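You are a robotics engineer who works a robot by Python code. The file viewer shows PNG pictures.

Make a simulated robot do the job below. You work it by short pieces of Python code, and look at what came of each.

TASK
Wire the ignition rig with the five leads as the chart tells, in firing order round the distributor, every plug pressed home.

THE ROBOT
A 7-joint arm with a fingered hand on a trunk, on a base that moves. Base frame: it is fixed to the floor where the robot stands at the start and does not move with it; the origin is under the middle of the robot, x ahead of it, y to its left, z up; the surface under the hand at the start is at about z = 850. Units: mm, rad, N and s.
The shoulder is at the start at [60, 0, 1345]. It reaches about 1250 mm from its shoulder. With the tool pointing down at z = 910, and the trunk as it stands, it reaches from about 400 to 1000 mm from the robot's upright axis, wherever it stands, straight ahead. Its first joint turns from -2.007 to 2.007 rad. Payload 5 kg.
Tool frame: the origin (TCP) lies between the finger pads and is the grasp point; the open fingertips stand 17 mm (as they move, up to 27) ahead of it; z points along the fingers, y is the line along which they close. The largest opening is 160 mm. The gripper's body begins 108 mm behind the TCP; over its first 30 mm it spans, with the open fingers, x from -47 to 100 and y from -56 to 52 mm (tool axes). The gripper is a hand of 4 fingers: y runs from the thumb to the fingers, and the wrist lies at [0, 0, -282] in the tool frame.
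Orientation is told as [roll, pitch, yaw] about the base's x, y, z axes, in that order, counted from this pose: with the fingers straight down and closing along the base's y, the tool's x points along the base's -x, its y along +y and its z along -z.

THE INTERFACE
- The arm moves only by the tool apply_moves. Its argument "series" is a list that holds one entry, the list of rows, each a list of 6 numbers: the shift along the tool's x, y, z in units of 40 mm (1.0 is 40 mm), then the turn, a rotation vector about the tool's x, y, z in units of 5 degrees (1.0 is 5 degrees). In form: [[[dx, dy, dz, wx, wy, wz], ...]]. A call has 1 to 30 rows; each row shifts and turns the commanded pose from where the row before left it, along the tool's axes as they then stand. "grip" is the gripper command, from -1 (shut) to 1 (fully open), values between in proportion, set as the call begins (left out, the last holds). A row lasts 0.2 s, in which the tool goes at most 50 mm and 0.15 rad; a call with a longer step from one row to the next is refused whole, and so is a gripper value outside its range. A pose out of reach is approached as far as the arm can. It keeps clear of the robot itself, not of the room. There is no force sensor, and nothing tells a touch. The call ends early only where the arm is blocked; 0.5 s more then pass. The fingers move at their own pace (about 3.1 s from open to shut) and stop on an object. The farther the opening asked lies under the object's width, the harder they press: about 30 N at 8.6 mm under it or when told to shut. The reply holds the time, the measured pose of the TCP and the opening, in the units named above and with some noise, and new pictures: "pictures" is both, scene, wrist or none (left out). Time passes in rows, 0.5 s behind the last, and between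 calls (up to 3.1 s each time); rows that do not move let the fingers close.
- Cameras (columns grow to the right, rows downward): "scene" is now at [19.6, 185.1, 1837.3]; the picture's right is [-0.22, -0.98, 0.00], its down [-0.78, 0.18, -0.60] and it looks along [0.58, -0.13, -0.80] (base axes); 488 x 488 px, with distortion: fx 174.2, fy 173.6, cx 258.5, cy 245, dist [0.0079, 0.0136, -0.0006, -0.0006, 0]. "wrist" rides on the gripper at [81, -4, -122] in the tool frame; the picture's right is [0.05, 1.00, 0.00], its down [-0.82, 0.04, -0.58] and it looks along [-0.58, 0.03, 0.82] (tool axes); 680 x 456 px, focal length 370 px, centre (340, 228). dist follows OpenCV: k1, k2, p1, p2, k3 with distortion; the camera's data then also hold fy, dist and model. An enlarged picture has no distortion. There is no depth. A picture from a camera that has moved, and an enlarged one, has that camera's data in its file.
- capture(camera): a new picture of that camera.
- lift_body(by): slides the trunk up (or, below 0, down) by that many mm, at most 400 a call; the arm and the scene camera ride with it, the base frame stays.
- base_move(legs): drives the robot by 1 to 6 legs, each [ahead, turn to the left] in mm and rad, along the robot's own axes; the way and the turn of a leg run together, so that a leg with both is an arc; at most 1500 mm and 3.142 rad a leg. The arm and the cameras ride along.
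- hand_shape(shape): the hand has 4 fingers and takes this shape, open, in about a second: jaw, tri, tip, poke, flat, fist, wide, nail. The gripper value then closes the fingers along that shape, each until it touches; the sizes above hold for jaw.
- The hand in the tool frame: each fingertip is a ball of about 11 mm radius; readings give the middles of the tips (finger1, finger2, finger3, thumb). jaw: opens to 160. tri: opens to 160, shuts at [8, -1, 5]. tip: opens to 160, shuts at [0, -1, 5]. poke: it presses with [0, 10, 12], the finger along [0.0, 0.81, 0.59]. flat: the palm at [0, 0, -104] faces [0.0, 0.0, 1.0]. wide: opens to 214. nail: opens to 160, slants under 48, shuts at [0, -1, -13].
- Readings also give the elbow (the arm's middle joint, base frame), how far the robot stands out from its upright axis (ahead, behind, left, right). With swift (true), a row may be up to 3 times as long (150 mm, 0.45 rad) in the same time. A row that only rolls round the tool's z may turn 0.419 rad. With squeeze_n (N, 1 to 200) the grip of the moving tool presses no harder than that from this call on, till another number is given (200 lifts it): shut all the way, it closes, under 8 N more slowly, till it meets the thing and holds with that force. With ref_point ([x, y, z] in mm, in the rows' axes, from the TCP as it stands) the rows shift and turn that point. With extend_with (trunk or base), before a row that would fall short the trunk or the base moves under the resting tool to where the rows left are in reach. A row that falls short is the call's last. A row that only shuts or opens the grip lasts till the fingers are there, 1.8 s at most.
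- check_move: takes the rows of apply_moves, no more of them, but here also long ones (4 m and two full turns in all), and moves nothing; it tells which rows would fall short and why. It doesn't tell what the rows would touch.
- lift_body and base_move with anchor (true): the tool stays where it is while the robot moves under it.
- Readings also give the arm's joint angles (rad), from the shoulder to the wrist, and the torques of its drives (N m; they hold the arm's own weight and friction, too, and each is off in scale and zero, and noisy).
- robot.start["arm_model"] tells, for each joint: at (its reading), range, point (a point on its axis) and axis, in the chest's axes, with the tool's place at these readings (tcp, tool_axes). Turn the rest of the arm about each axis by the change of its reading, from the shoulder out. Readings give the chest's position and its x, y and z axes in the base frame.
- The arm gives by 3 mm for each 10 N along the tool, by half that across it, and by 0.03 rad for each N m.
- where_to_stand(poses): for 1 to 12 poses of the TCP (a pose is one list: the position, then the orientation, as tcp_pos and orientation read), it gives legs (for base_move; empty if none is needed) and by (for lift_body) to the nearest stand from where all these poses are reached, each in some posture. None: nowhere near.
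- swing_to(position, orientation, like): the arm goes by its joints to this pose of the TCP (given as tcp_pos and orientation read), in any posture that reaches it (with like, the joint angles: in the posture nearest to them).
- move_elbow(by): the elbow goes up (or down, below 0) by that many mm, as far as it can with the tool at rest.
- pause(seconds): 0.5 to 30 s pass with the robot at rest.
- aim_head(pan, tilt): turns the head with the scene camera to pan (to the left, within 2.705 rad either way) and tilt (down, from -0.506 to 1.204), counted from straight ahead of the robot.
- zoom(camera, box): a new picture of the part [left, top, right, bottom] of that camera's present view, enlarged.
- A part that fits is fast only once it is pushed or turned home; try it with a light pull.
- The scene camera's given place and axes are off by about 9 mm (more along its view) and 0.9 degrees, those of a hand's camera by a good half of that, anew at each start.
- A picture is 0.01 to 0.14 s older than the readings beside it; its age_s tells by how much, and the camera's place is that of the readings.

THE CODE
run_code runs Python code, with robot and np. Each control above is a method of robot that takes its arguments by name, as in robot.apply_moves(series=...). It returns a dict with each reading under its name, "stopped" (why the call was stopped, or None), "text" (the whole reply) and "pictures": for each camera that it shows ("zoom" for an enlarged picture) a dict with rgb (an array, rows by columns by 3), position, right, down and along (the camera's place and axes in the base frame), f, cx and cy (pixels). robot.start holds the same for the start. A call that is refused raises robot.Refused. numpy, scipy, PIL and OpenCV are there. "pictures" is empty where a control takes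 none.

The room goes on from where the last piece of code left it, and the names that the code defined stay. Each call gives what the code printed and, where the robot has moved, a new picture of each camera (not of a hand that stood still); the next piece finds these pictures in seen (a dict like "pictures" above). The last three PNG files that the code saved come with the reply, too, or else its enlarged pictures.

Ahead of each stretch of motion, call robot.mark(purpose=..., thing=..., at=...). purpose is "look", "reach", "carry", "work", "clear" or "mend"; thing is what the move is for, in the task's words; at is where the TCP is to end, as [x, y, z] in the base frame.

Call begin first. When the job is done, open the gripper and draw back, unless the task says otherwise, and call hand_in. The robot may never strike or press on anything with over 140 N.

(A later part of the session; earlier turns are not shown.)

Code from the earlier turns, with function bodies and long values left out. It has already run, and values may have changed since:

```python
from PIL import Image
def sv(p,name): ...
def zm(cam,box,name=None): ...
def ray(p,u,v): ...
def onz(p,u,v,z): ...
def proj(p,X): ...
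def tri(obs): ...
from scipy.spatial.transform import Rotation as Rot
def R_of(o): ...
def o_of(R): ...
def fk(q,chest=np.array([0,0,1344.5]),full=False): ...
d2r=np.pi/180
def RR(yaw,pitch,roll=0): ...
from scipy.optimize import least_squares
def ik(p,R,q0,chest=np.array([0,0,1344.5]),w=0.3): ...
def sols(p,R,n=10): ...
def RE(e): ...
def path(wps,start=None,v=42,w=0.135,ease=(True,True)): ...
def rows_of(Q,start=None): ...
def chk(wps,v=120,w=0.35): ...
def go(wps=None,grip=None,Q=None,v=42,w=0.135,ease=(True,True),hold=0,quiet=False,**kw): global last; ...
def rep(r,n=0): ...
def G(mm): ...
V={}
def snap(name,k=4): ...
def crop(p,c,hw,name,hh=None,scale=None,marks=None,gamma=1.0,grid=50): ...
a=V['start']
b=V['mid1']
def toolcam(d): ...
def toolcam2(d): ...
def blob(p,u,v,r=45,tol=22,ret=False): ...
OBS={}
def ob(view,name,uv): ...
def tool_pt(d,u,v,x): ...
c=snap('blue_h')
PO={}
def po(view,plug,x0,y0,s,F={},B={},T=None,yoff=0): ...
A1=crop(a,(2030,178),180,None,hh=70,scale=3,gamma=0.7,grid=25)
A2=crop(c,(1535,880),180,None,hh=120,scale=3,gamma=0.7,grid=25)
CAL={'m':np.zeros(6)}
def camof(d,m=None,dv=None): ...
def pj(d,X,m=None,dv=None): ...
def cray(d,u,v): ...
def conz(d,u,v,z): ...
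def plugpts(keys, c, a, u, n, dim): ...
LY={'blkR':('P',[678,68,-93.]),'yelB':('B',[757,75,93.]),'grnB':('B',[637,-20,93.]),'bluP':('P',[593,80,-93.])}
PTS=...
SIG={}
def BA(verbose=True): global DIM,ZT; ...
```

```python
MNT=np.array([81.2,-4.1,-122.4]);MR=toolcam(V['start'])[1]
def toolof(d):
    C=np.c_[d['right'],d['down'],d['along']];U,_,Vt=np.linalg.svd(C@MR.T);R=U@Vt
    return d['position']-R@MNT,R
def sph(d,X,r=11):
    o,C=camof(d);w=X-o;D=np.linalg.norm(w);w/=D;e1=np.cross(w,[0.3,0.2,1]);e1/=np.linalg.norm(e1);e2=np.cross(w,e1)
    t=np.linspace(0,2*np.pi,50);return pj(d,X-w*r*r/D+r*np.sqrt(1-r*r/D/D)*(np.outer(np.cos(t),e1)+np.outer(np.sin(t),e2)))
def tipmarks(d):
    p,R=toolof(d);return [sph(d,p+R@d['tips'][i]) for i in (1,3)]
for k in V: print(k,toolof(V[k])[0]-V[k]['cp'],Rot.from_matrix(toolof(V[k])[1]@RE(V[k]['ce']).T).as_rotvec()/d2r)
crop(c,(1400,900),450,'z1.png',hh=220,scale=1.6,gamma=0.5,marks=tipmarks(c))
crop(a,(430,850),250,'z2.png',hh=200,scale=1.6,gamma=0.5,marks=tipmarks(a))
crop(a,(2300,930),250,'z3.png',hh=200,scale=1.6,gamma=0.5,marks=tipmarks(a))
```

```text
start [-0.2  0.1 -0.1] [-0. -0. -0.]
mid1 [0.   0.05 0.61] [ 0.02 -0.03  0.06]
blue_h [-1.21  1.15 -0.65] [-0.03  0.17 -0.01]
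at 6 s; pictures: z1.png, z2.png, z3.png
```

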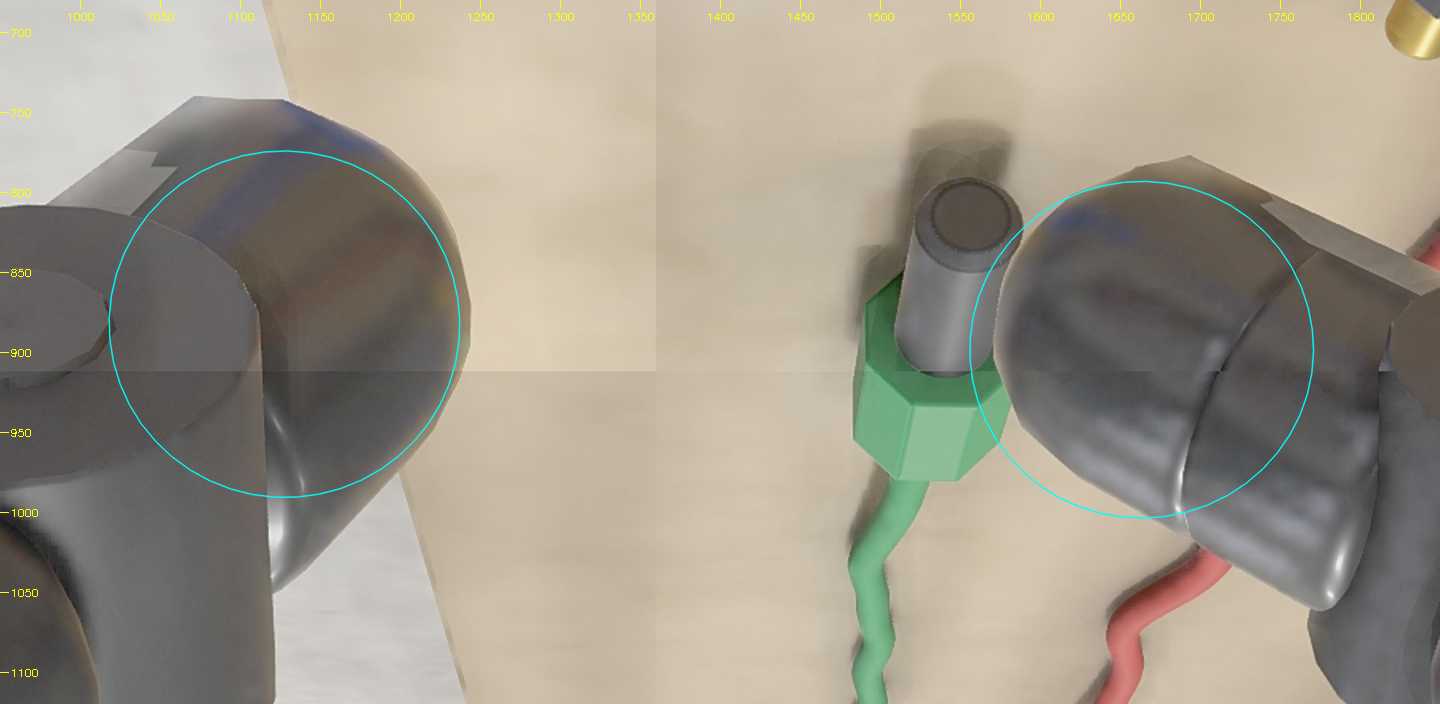

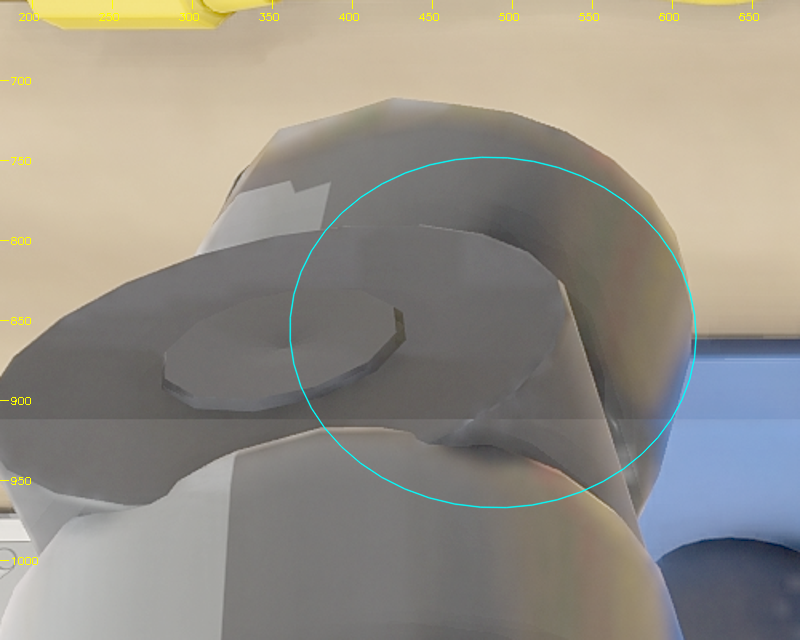

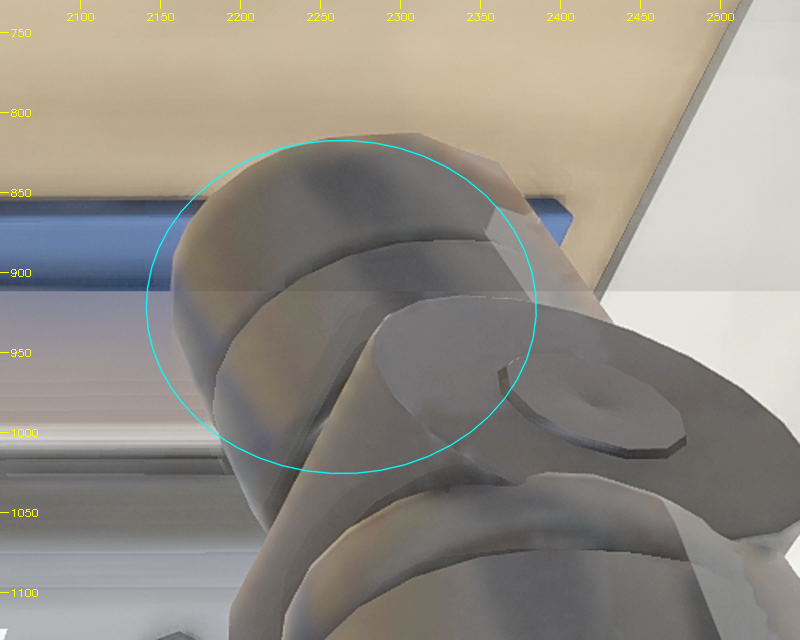

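```python
PINCH=np.array([0,-1.1,5.2])
def graspose(face,ang,zsurf,s=18,h=12.4,p=30,roll=3):
    a_=np.array([np.cos(ang*d2r),np.sin(ang*d2r),0]);e=np.array([ang,-p,roll],float)
    X=np.array([face[0],face[1],zsurf+h])-s*a_
    return X-RE(e)@PINCH,e
gp,ge=graspose(LY['bluP'][1][:2],-86,849.3);print(gp,ge)
robot.mark(purpose='reach',thing='blue lead, pin plug',at=gp.tolist())
go([(gp+[0,4,22],ge),(gp,ge)],v=30)
d=snap('blue_g');print(toolof(d)[0]-d['cp'])
def wire(d,c_,a_,u_,kind):
    dm=DIM[kind];n_=np.cross(a_,u_);ph=np.arange(-157.5,203,45);out=[]
    for ring in 'FB': out.append(pj(d,plugpts([(ring,x) for x in ph],c_,a_,u_,n_,dm)))
    t=np.linspace(0,2*np.pi,30);r=(3.8 if kind=='P' else 7)
    out.append(pj(d,c_+a_*(dm[2]-1.5)+r*(np.outer(np.cos(t),u_)+np.outer(np.sin(t),n_))))
    return out
def lying(n):
    k,(x,y,an)=LY[n];return np.array([x,y,ZT+DIM[k][0]/2]),np.array([np.cos(an*d2r),np.sin(an*d2r),0]),np.array([0,0,1.]),k
crop(d,(1400,850),420,'z1.png',hh=280,scale=1.7,gamma=0.7,marks=tipmarks(d)+wire(d,*lying('bluP')))
crop(d,(1400,830),170,'z2.png',scale=3,gamma=0.7,grid=25)
```

```text
[585.03 107.98 866.25] [-86. -30.   3.]
rows 5 t 7.3 tcp [584.4, 110.4, 869.7] err [-0.63  2.42  3.45] rot [ 0.08  0.47 -0.14] w 34.6 
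 q [-0.759, 1.08, -0.351, 1.955, -0.452, 0.389, 0.941] tq [0.27, -37.88, -2.69, -4.96, 0.0, -1.37, 0.09] 
 tips [-0.5, 26.6, 6.6] [-0.1, -27.7, 2.8] chest [-0.8, 0.6, 1345.2]
[-0.74  1.95  4.62]
at 7 s; pictures: scene, wrist, z1.png, z2.png
```

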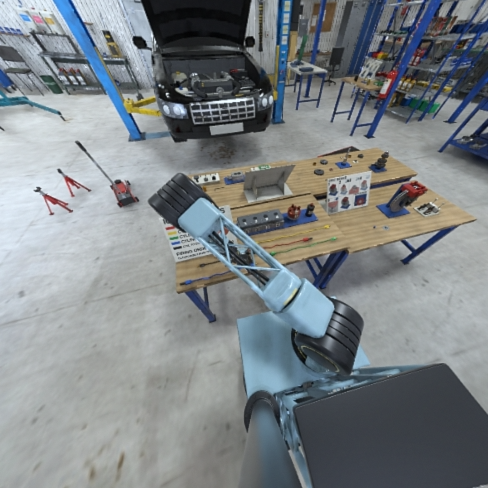

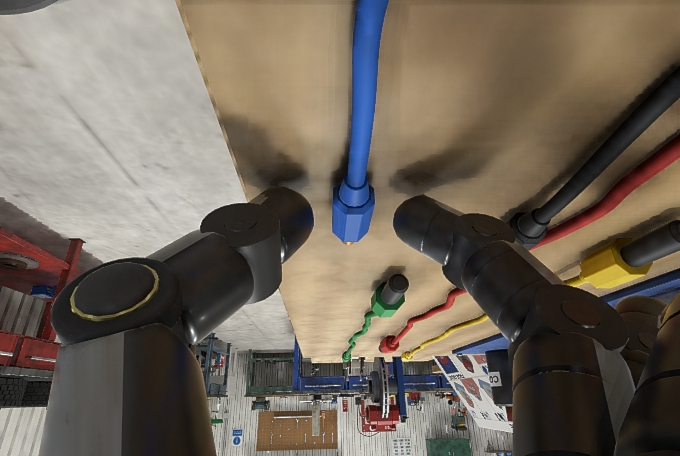

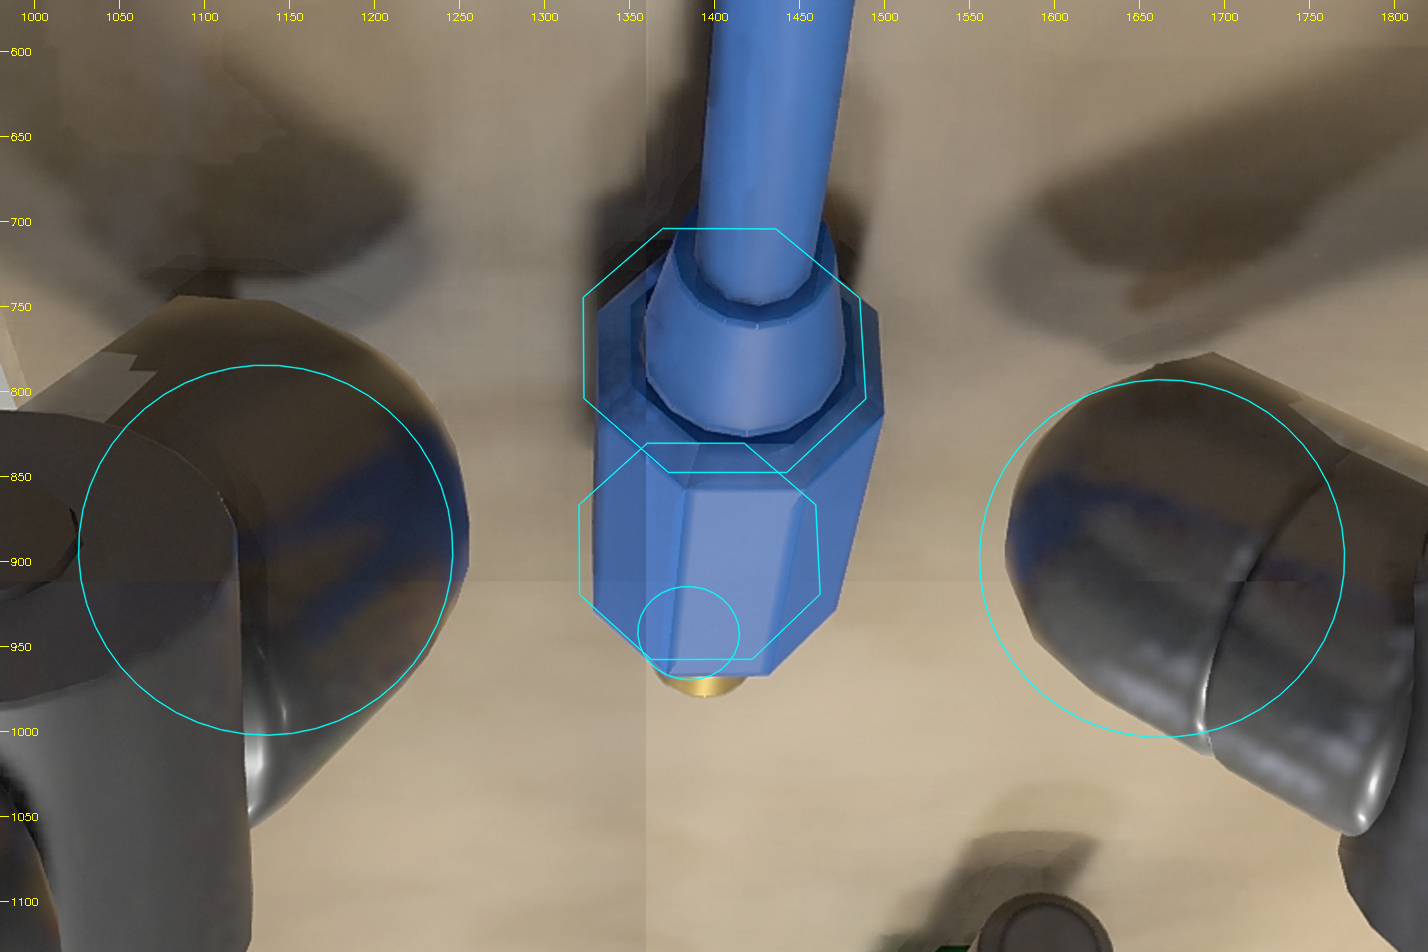

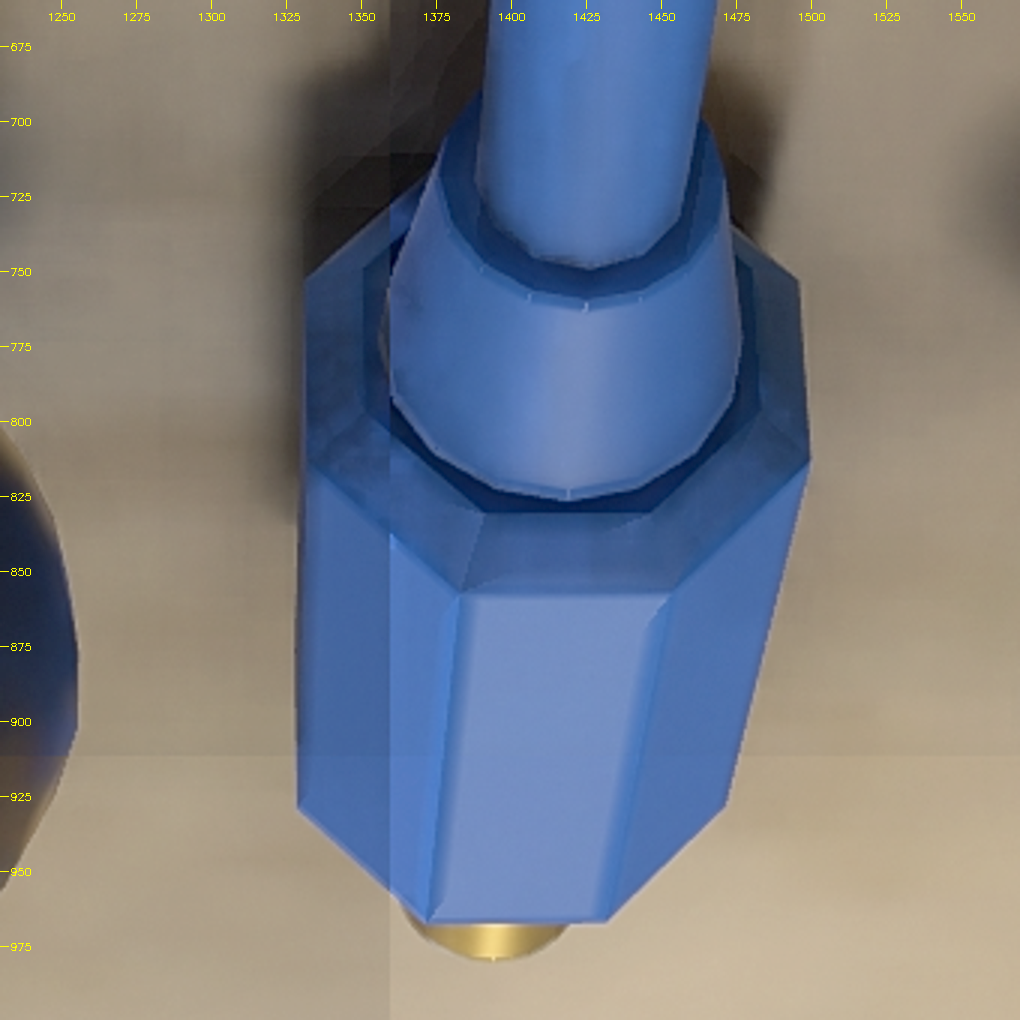

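```python
po('blue_g','bluP',1230,660,3,B={-112.5:(305,279),-67.5:(304,455),-22.5:(462,593),22.5:(669,594),67.5:(810,460),112.5:(799,280)},F={-67.5:(297,805),-22.5:(427,922),22.5:(608,922),67.5:(727,805)})
BA()
p,R=toolof(d)
for i in (0,1,2,3): print(i,p+R@d['tips'][i],(p+R@d['tips'][i])[2]-ZT)
def tipmarks(d):
    p,R=toolof(d);return [sph(d,p+R@d['tips'][i],r) for i,r in ((1,11),(3,13))]
crop(d,(1400,850),420,'z1.png',hh=280,scale=1.7,gamma=0.7,marks=tipmarks(d)+wire(d,*lying('bluP')))
crop(d,(2200,1000),500,'z2.png',hh=300,scale=1.4,gamma=0.6,grid=50)
```

```text
mount [-4.06 -3.   -1.53 -0.2   0.12 -0.09] sd [1.35 2.03 1.72 0.06 0.14 0.11]
zt 852.73 2.53 {'P': array([16.55, 27.82, 16.01]), 'B': array([22.07, 27.87, 34.99])}
 dv blue_g [-0.31 -0.17 -0.16  0.01  0.01 -0.02]
 dv blue_h [ 0.22  0.23  0.71 -0.04 -0.03  0.  ]
 dv mid1 [ 0.16  0.03 -0.46  0.01  0.01 -0.01]
 dv start [-0.1  -0.08  0.08 -0.    0.01  0.05]
near [ 896.88 -297.57  971.65]
right [ 934.69 -331.33  971.85]
centre [ 932.65 -295.4   983.76]
left [ 930.64 -259.48  971.68]
far [ 968.71 -293.33  971.77]
w2 [914.48  14.19 951.36]
b21f [948.06  56.06 950.96]
b21n [876.7   51.92 950.34]
blkR [675.59  63.31 -86.69]
yelB [753.4   63.78  93.15]
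grnB [634.97 -29.97  93.22]
bluP [587.79  87.49 -85.33]
{('start', 'near'): 0.0, ('start', 'right'): 0.0, ('start', 'centre'): 0.0, ('start', 'left'): 0.0, ('start', 'far'): 0.0, ('mid1', 'near'): 0.0, ('mid1', 'right'): 0.0, ('mid1', 'centre'): 0.0, ('mid1', 'left'): 0.0, ('mid1', 'far'): 0.1, ('start', 'w2'): 0.1, ('mid1', 'w2'): 0.1, ('start', 'b21f'): 0.2, ('mid1', 'b21f'): 0.2, ('mid1', 'b21n'): 0.4, ('start', 'b21n'): 0.6, ('start', 'blkR'): 0.8, ('start', 'yelB'): 0.5, ('blue_h', 'blkR'): 0.7, ('blue_h', 'yelB'): 0.6, ('blue_h', 'bluP'): 0.5, ('mid1', 'yelB'): 0.6, ('mid1', 'grnB'): 0.5, ('start', 'grnB'): 0.6, ('blue_h', 'grnB'): 0.5, ('blue_g', 'bluP'): 0.7}
0 [705.08 151.69 874.76] 22.02721003827287
1 [611.28 107.96 866.53] 13.80025046844753
2 [707.54  99.34 904.17] 51.441046044451014
3 [556.87 106.66 867.32] 14.593566392933212
at 7 s; pictures: z1.png, z2.png
```

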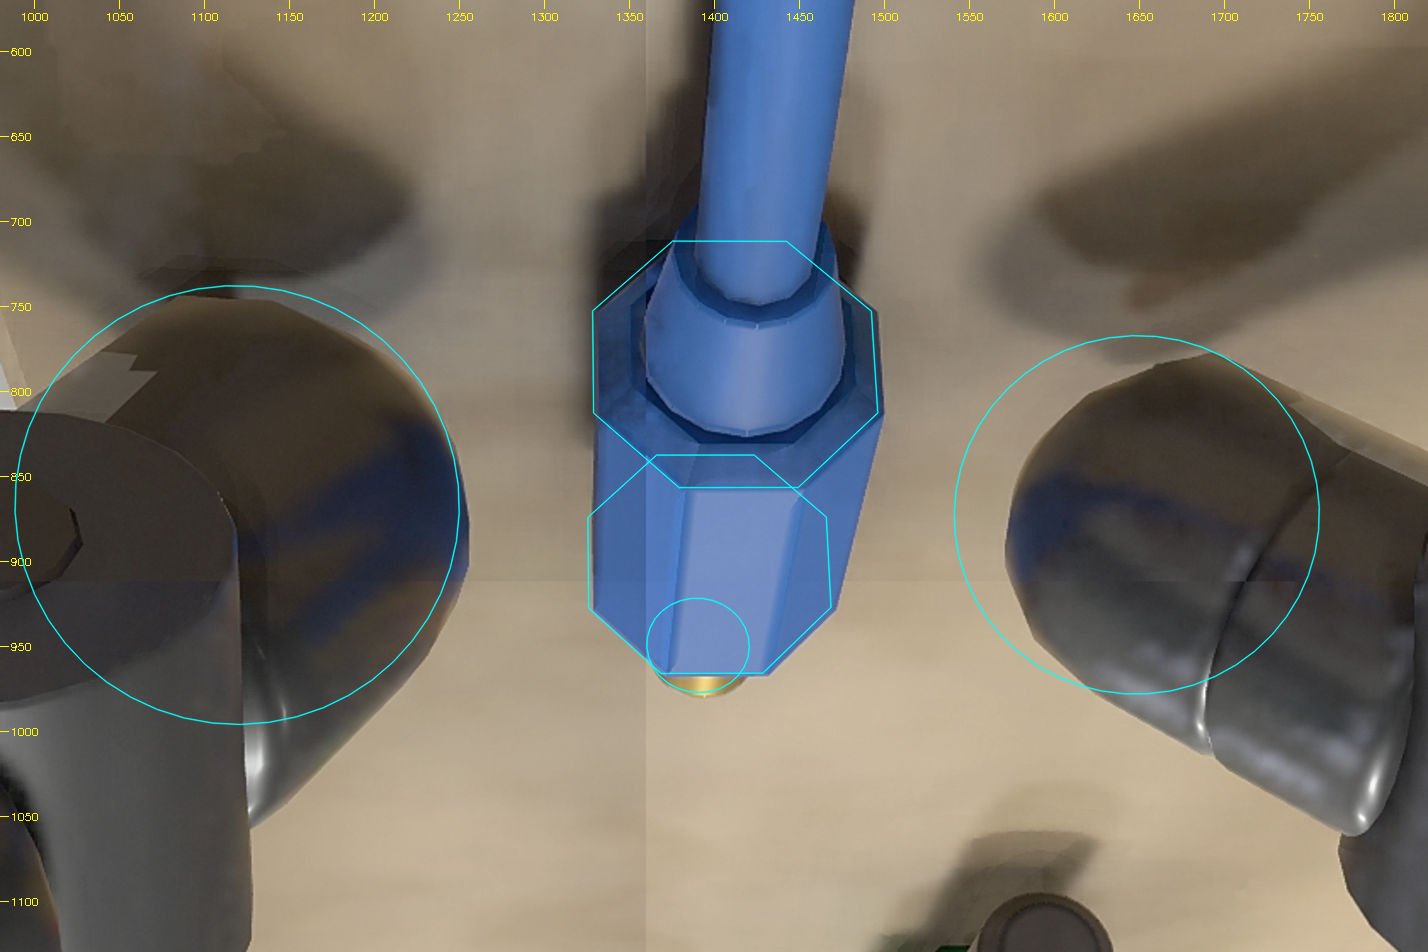

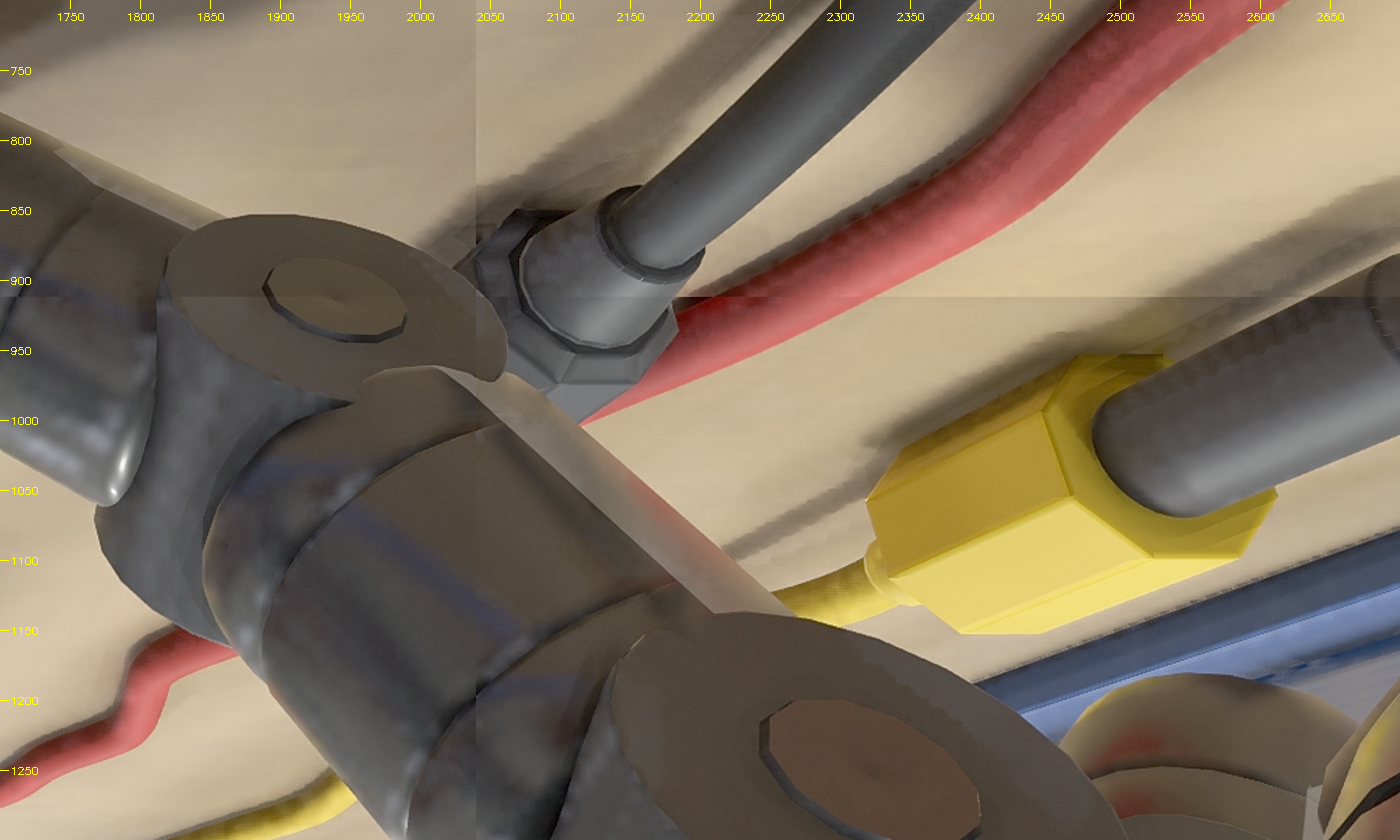

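```python
import inspect
MPRI=np.array([-5.7,-5.2,0]);MSD=np.array([0.3,0.5,3])
def BA(verbose=True,sp=0.4,sr=0.05):
    global DIM,ZT,DV
    views=sorted({k[0] for k in OBS}|{k[0] for k in PO if k[1] in LY})
    pn=[n for n in PTS if sum(k[1]==n for k in OBS)>=2];ln=list(LY)
    DIM={'P':np.array([16.63,28,16.]),'B':np.array([22.17,28,35.])}
    x0=np.r_[CAL['m'],850,np.zeros(6*len(views)),np.ravel([PTS[n] for n in pn]),np.ravel([LY[n][1] for n in ln])]
    def un(x):
        i=7;dv={v:x[i+6*j:i+6*j+6] for j,v in enumerate(views)};i+=6*len(views)
        P={n:x[i+3*j:i+3*j+3] for j,n in enumerate(pn)};i+=3*len(pn)
        L={n:x[i+3*j:i+3*j+3] for j,n in enumerate(ln)}
        return x[:6],x[6],DIM,dv,P,L
    def f(x,det=False):
        m,zt,dim,dv,P,L=un(x);r=[(m[:3]-MPRI)/MSD,m[3:]/0.4,[(zt-850)/1.5]];D={}
        cams={v:camof(V[v],m,dv[v]) for v in views}
        def pp(v,X):
            o,C=cams[v];d=V[v];q=(np.atleast_2d(X)-o)@C
            return np.squeeze(np.c_[d['cx']+d['f']*q[:,0]/q[:,2],d['cy']+d['f']*q[:,1]/q[:,2]])
        for v in views: r+= [dv[v][:3]/sp,dv[v][3:]/sr]
        for (v,n),uv in OBS.items():
            if n in P: e=(pp(v,P[n])-uv);D[(v,n)]=e;r.append(e/SIG.get((v,n),0.6))
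        for (v,n),o in PO.items():
            if n in L:
                dm=dim[LY[n][0]];xx,yy,an=L[n];a_=np.array([np.cos(an*d2r),np.sin(an*d2r),0]);n_=np.cross(a_,[0,0,1]);n_*=np.sign(n_[0])
                e=pp(v,plugpts(o.keys(),np.array([xx,yy,zt+dm[0]/2]),a_,np.array([0,0,1.]),n_,dm))-np.array(list(o.values()));D[(v,n)]=e;r.append(e.ravel()/1.0)
        return D if det else np.concatenate(r)
    s=least_squares(f,x0,loss='soft_l1',f_scale=2,x_scale='jac')
    m,zt,dim,dv,P,L=un(s.x);cov=np.linalg.pinv(s.jac.T@s.jac);sd=np.sqrt(np.diag(cov))
    CAL['m']=m.copy();ZT=zt;DV=dv
    for n in P:PTS[n]=P[n].copy()
    for n in L:LY[n]=(LY[n][0],L[n].copy())
    if verbose:
        print('mount',m,'sd',sd[:6],'zt',round(zt,2),round(sd[6],2))
        for v in dv:print(' dv',v,dv[v])
        for n in P:print(n,P[n])
        for n in L:print(n,L[n])
        print('bad',{k:round(float(np.sqrt((e**2).mean())),1) for k,e in f(s.x,True).items() if np.sqrt((e**2).mean())>1})
BA()
gp2=gp+[0.6,1.0,3.8]
go([(gp2,ge)],grip=-1,hold=5,squeeze_n=30)
e1=snap('blue_c',k=4)
crop(e1,(1400,850),420,'z1.png',hh=280,scale=1.7,gamma=0.7,marks=tipmarks(e1)+wire(e1,*lying('bluP')));print(toolof(e1)[0]-e1['cp'])
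```

```text
mount [-5.7  -5.22 -0.98 -0.2   0.14 -0.09] sd [0.29 0.46 0.81 0.05 0.08 0.08] zt 849.74 0.67
 dv blue_g [-0.45 -0.23 -0.51  0.02  0.01 -0.03]
 dv blue_h [ 0.27  0.24  0.67 -0.03 -0.02  0.  ]
 dv mid1 [ 0.28  0.02 -0.32  0.01 -0.01 -0.02]
 dv start [-0.13 -0.03  0.24  0.01  0.    0.05]
near [ 896.56 -299.29  969.  ]
right [ 934.49 -333.13  969.22]
centre [ 932.45 -297.1   981.17]
left [ 930.43 -261.05  969.06]
far [ 968.61 -294.99  969.16]
w2 [914.12  13.59 948.74]
b21f [947.78  55.61 948.37]
b21n [876.18  51.43 947.73]
blkR [674.38  62.8  -86.66]
yelB [752.51  63.37  93.12]
grnB [633.64 -30.77  93.25]
bluP [586.18  87.01 -85.31]
bad {}
rows 1 t 9.0 tcp [586.5, 108.6, 871.7] err [ 0.87 -0.38  1.65] rot [ 0.27  0.13 -0.23] w 10.4 
 q [-0.764, 1.08, -0.358, 1.96, -0.454, 0.379, 0.946] tq [-1.22, -43.14, -3.35, -4.98, -0.1, 0.11, -0.04] 
 tips [0.1, 13.4, 6.3] [0.0, -18.9, 3.6] chest [-0.5, 0.7, 1344.8]
[ 0.34 -0.19  0.71]
at 9 s; pictures: scene, wrist, z1.png
```

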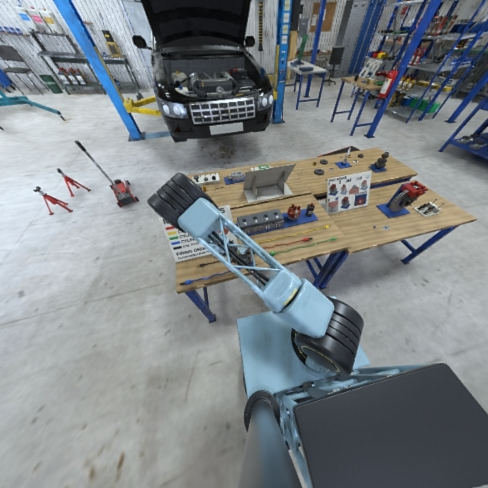

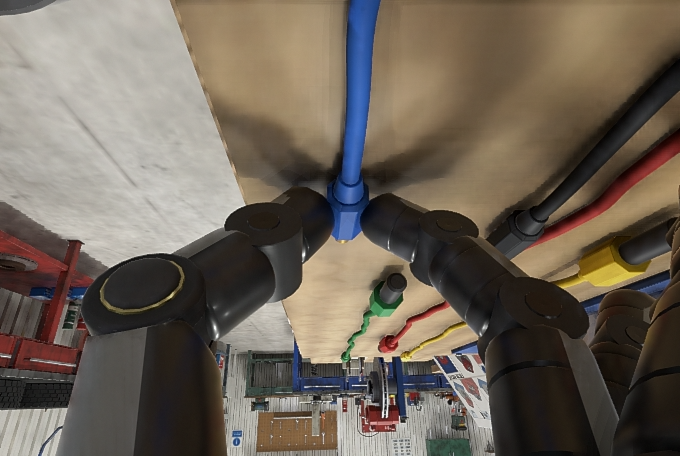

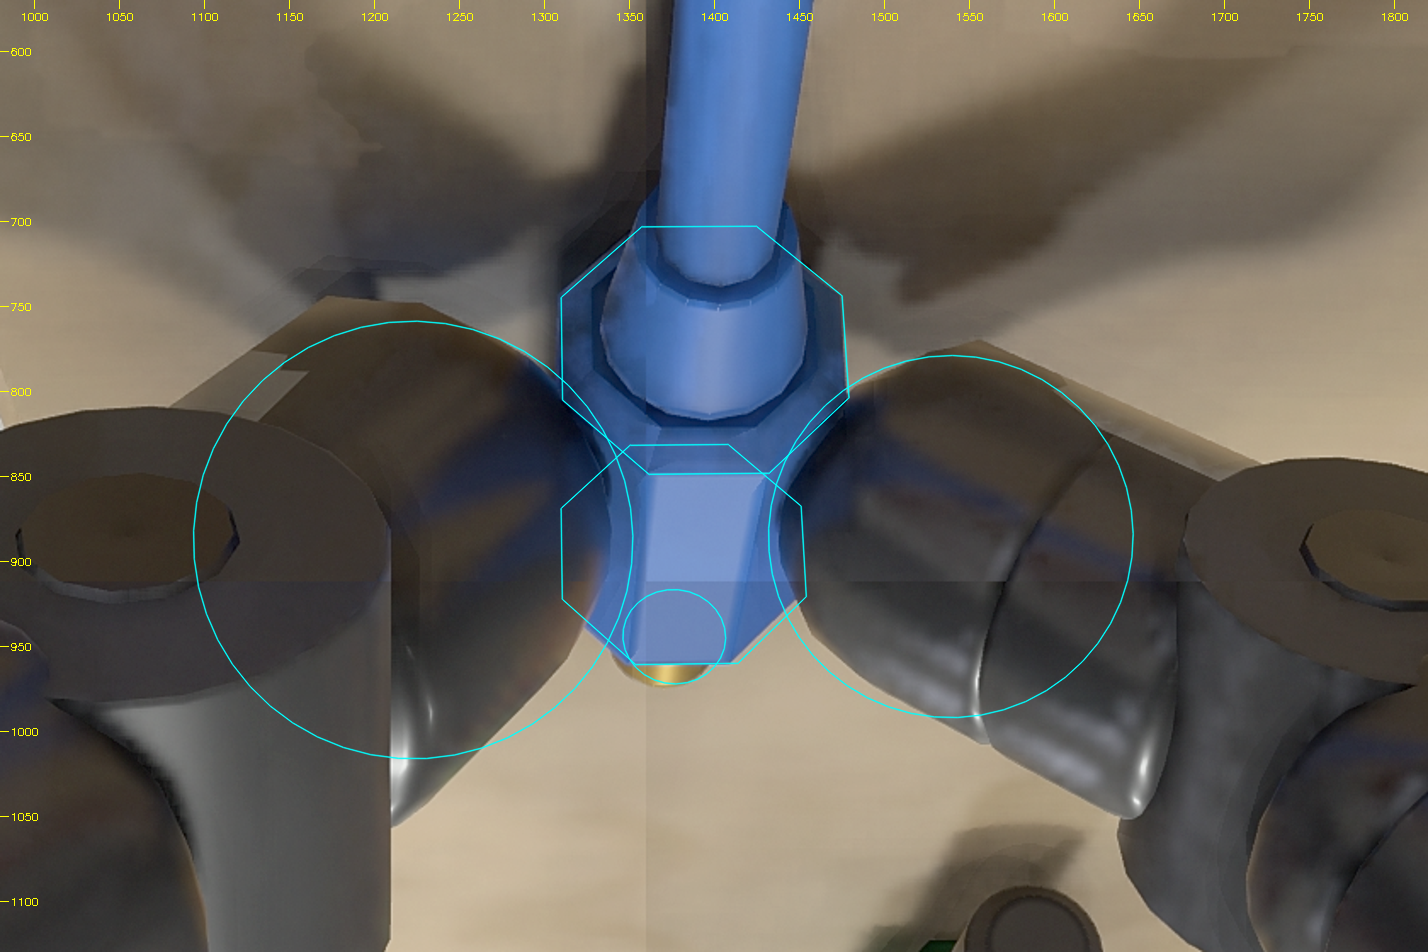

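```python
robot.mark(purpose='carry',thing='blue lead, pin plug',at=[968.6,-295,990])
go([(gp2+[0,3,40],ge)],v=14)
e2=snap('blue_l',k=4)
crop(e2,(1400,850),420,'z1.png',hh=280,scale=1.7,gamma=0.7,marks=tipmarks(e2));print(toolof(e2)[0]-e2['cp'])
```

```text
rows 5 t 10.5 tcp [585.9, 112.3, 910.4] err [0.27 0.32 0.35] rot [ 0.16 -0.02 -0.2 ] w 0.0 
 q [-0.77, 1.0, -0.361, 1.995, -0.452, 0.417, 0.922] tq [-0.33, -42.66, -4.07, -5.86, -0.14, 0.87, -0.14] 
 tips [0.4, 8.0, 6.6] [0.0, -11.8, 5.0] chest [0.4, -0.3, 1346.2]
[-0.36  0.72  1.26]
at 10 s; pictures: scene, wrist, z1.png
```

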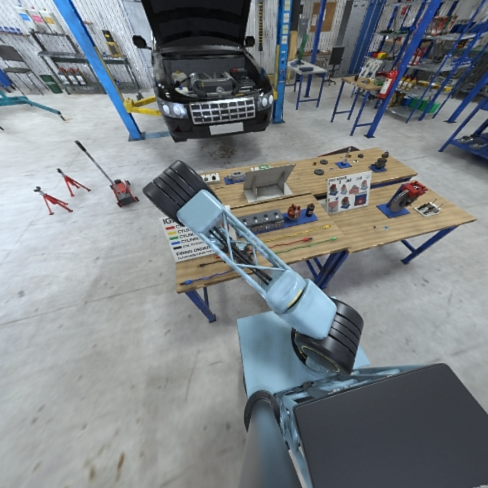

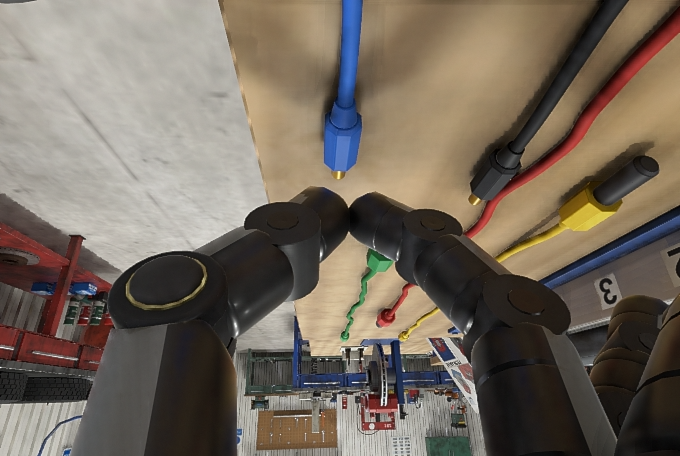

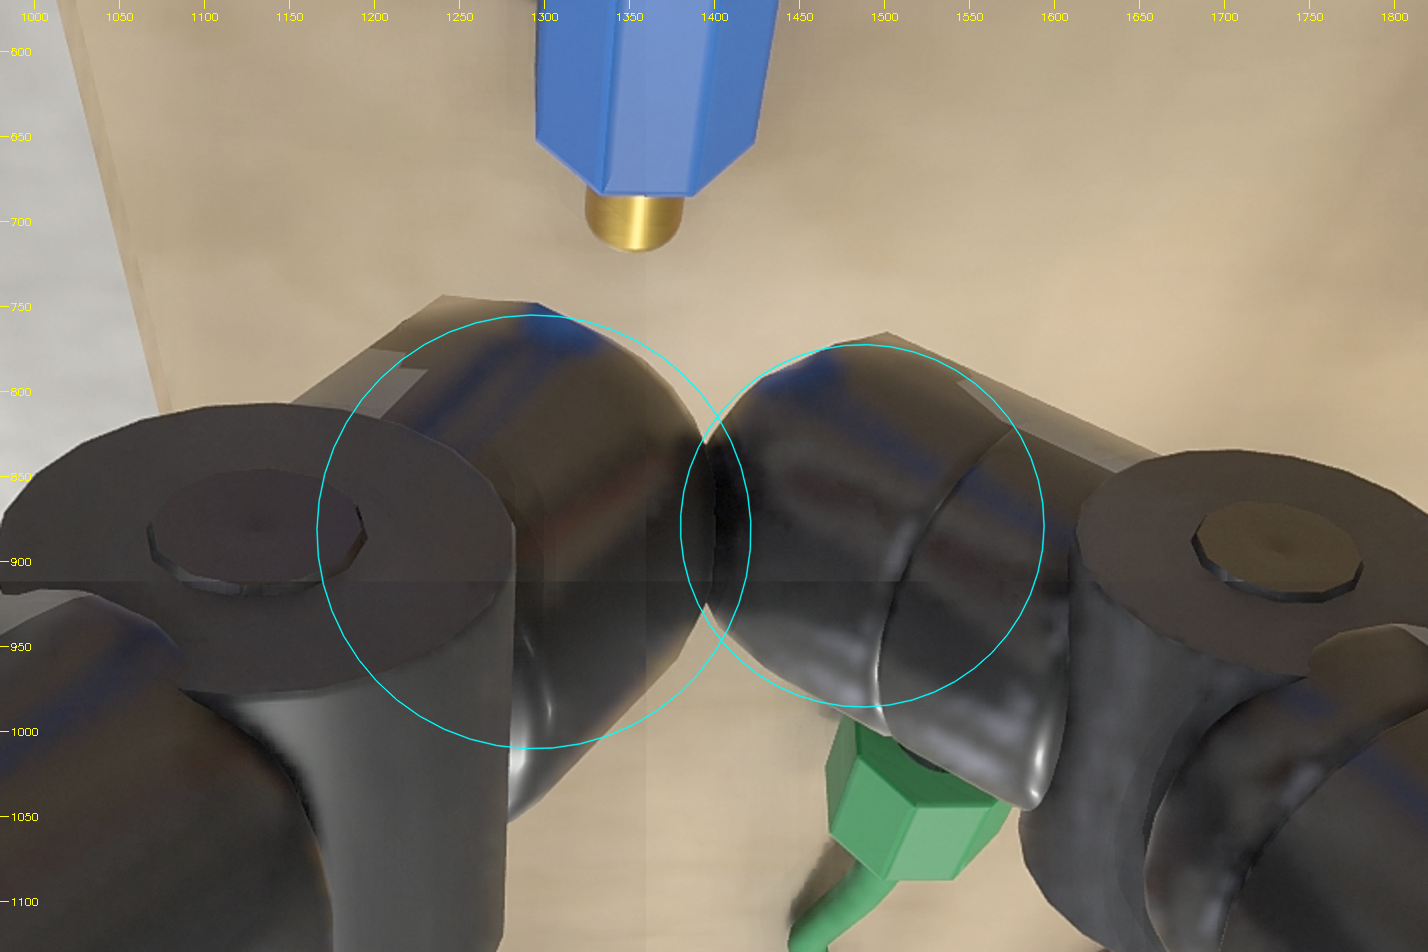

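```python
robot.mark(purpose='mend',thing='blue lead, pin plug',at=gp2.tolist())
r=robot.hand_shape(shape='nail');print(r['text']);last=r
r=robot.apply_moves(series=[[[0]*6]],grip=G(30));last=r;print(r['text'])
if r['grip_width']>33:
    r=robot.apply_moves(series=[[[0]*6]],grip=G(30));last=r;print(r['text'])
e3=snap('blue_n',k=4)
Image.fromarray(e3['rgb']).resize((1360,912)).save('z2.png')
crop(e3,(1400,900),420,'z1.png',hh=320,scale=1.7,gamma=0.6,marks=tipmarks(e3));print(toolof(e3)[0]-e3['cp'])
```

```text
clock: 11.4
tcp_pos: [586.0, 112.5, 910.2]
orientation: [0.059, -0.518, -1.533]
grip_width: 159.7
shape: nail
fingertips: [[29.9, 123.9, -15.1], [-0.4, 85.5, 8.6], [-29.7, 124.3, -14.9], [-0.1, -85.8, 6.7]]
joint angles: [-0.77, 1.002, -0.361, 1.995, -0.452, 0.419, 0.922]
joint torques: [-0.25, -43.95, -3.95, -5.41, -0.23, 0.88, -0.12]
elbow: [385.9, 294.6, 1578.1]
trunk travel left (down, up): [-700.0, 290.0]
robot x, y, heading: [-0.9, 3.5, -0.002]
stands out: [725.0, 310.0, 382.0, 350.0]
chest position: [0.3, -0.3, 1346.2]
chest axes: [[1.0, 0.0, -0.0001], [0.0, 1.0, -0.0003], [0.0001, 0.0003, 1.0]]
head pan, tilt: [-0.222, 0.932]
clock: 14.5
tcp_pos: [586.0, 112.5, 910.2]
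orientation: [0.059, -0.518, -1.533]
grip_width: 30.1
shape: nail
fingertips: [[30.2, 124.2, -16.2], [-1.0, 24.7, -12.2], [-30.3, 125.0, -16.0], [-0.4, -27.7, -12.9]]
joint angles: [-0.77, 1.002, -0.361, 1.995, -0.452, 0.419, 0.922]
joint torques: [-0.37, -43.43, -4.2, -5.16, -0.29, 0.78, -0.12]
elbow: [385.9, 294.6, 1578.1]
joints allow a turn about the tool's z of: [3.491, -4.538]
trunk travel left (down, up): [-700.0, 290.0]
robot x, y, heading: [-0.9, 3.5, -0.002]
stands out: [726.0, 310.0, 382.0, 350.0]
chest position: [0.3, -0.3, 1346.2]
chest axes: [[1.0, 0.0, -0.0001], [0.0, 1.0, -0.0002], [0.0001, 0.0002, 1.0]]
head pan, tilt: [-0.222, 0.932]
[-0.28  0.91  1.08]
at 14 s; pictures: scene, wrist, z2.png, z1.png
```

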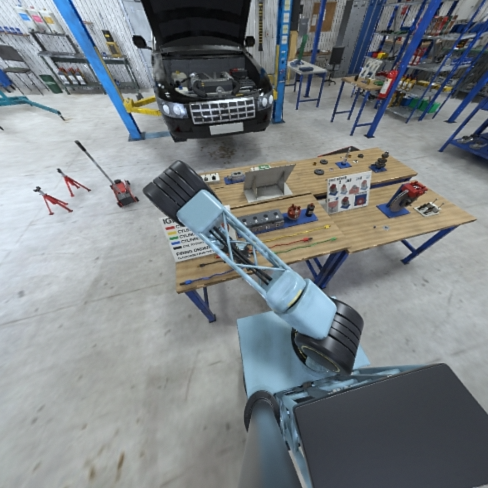

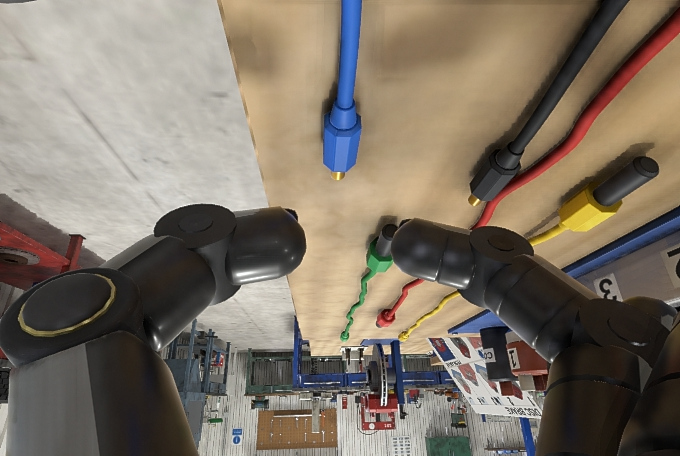

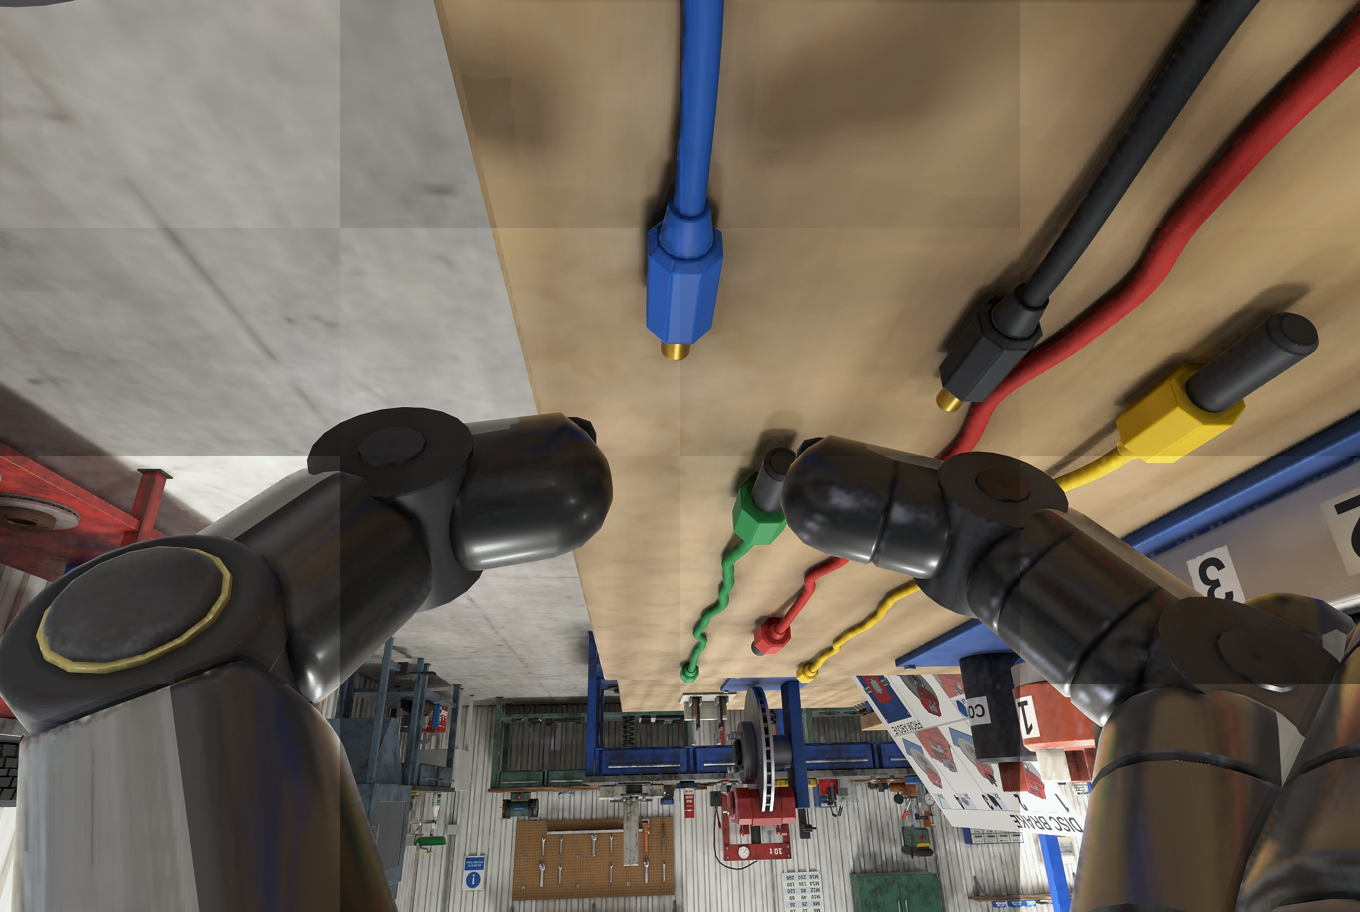

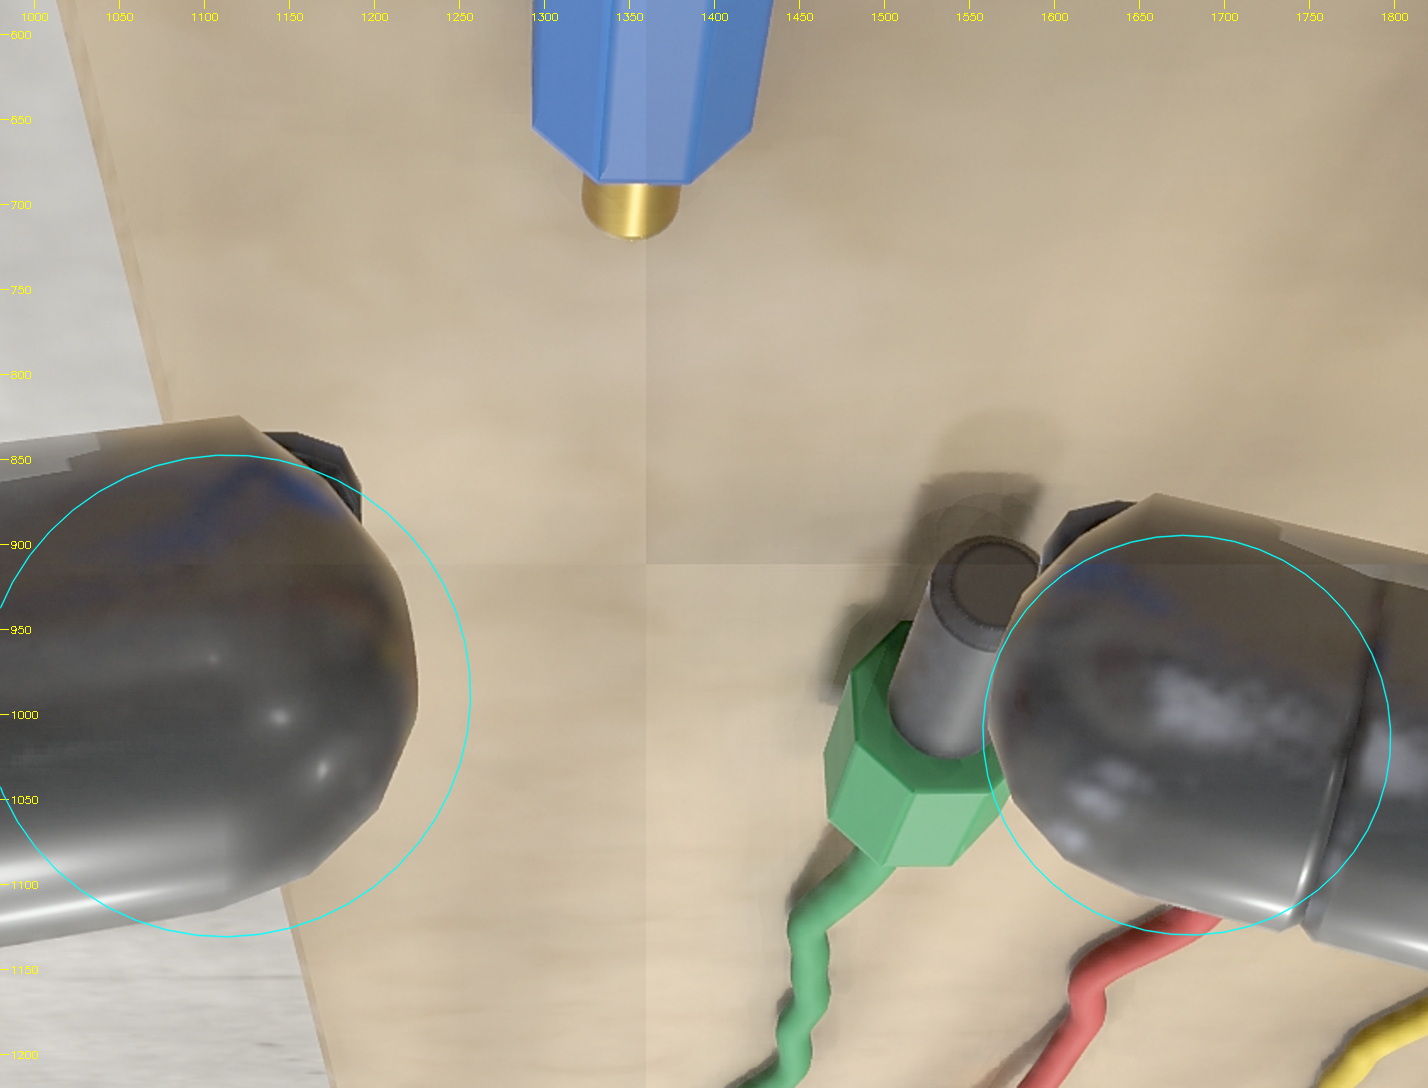

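```python
crop(e3,(1370,560),170,'z1.png',scale=3,gamma=0.8,grid=25,marks=wire(e3,*lying('bluP')))
crop(e3,(2230,740),420,'z2.png',hh=210,scale=2,gamma=0.6,grid=50,marks=wire(e3,*lying('blkR'))+wire(e3,*lying('yelB')))
crop(e3,(2010,1480),150,'z3.png',scale=3,gamma=0.7,grid=25)
```

```text
at 14 s; pictures: z1.png, z2.png, z3.png
```

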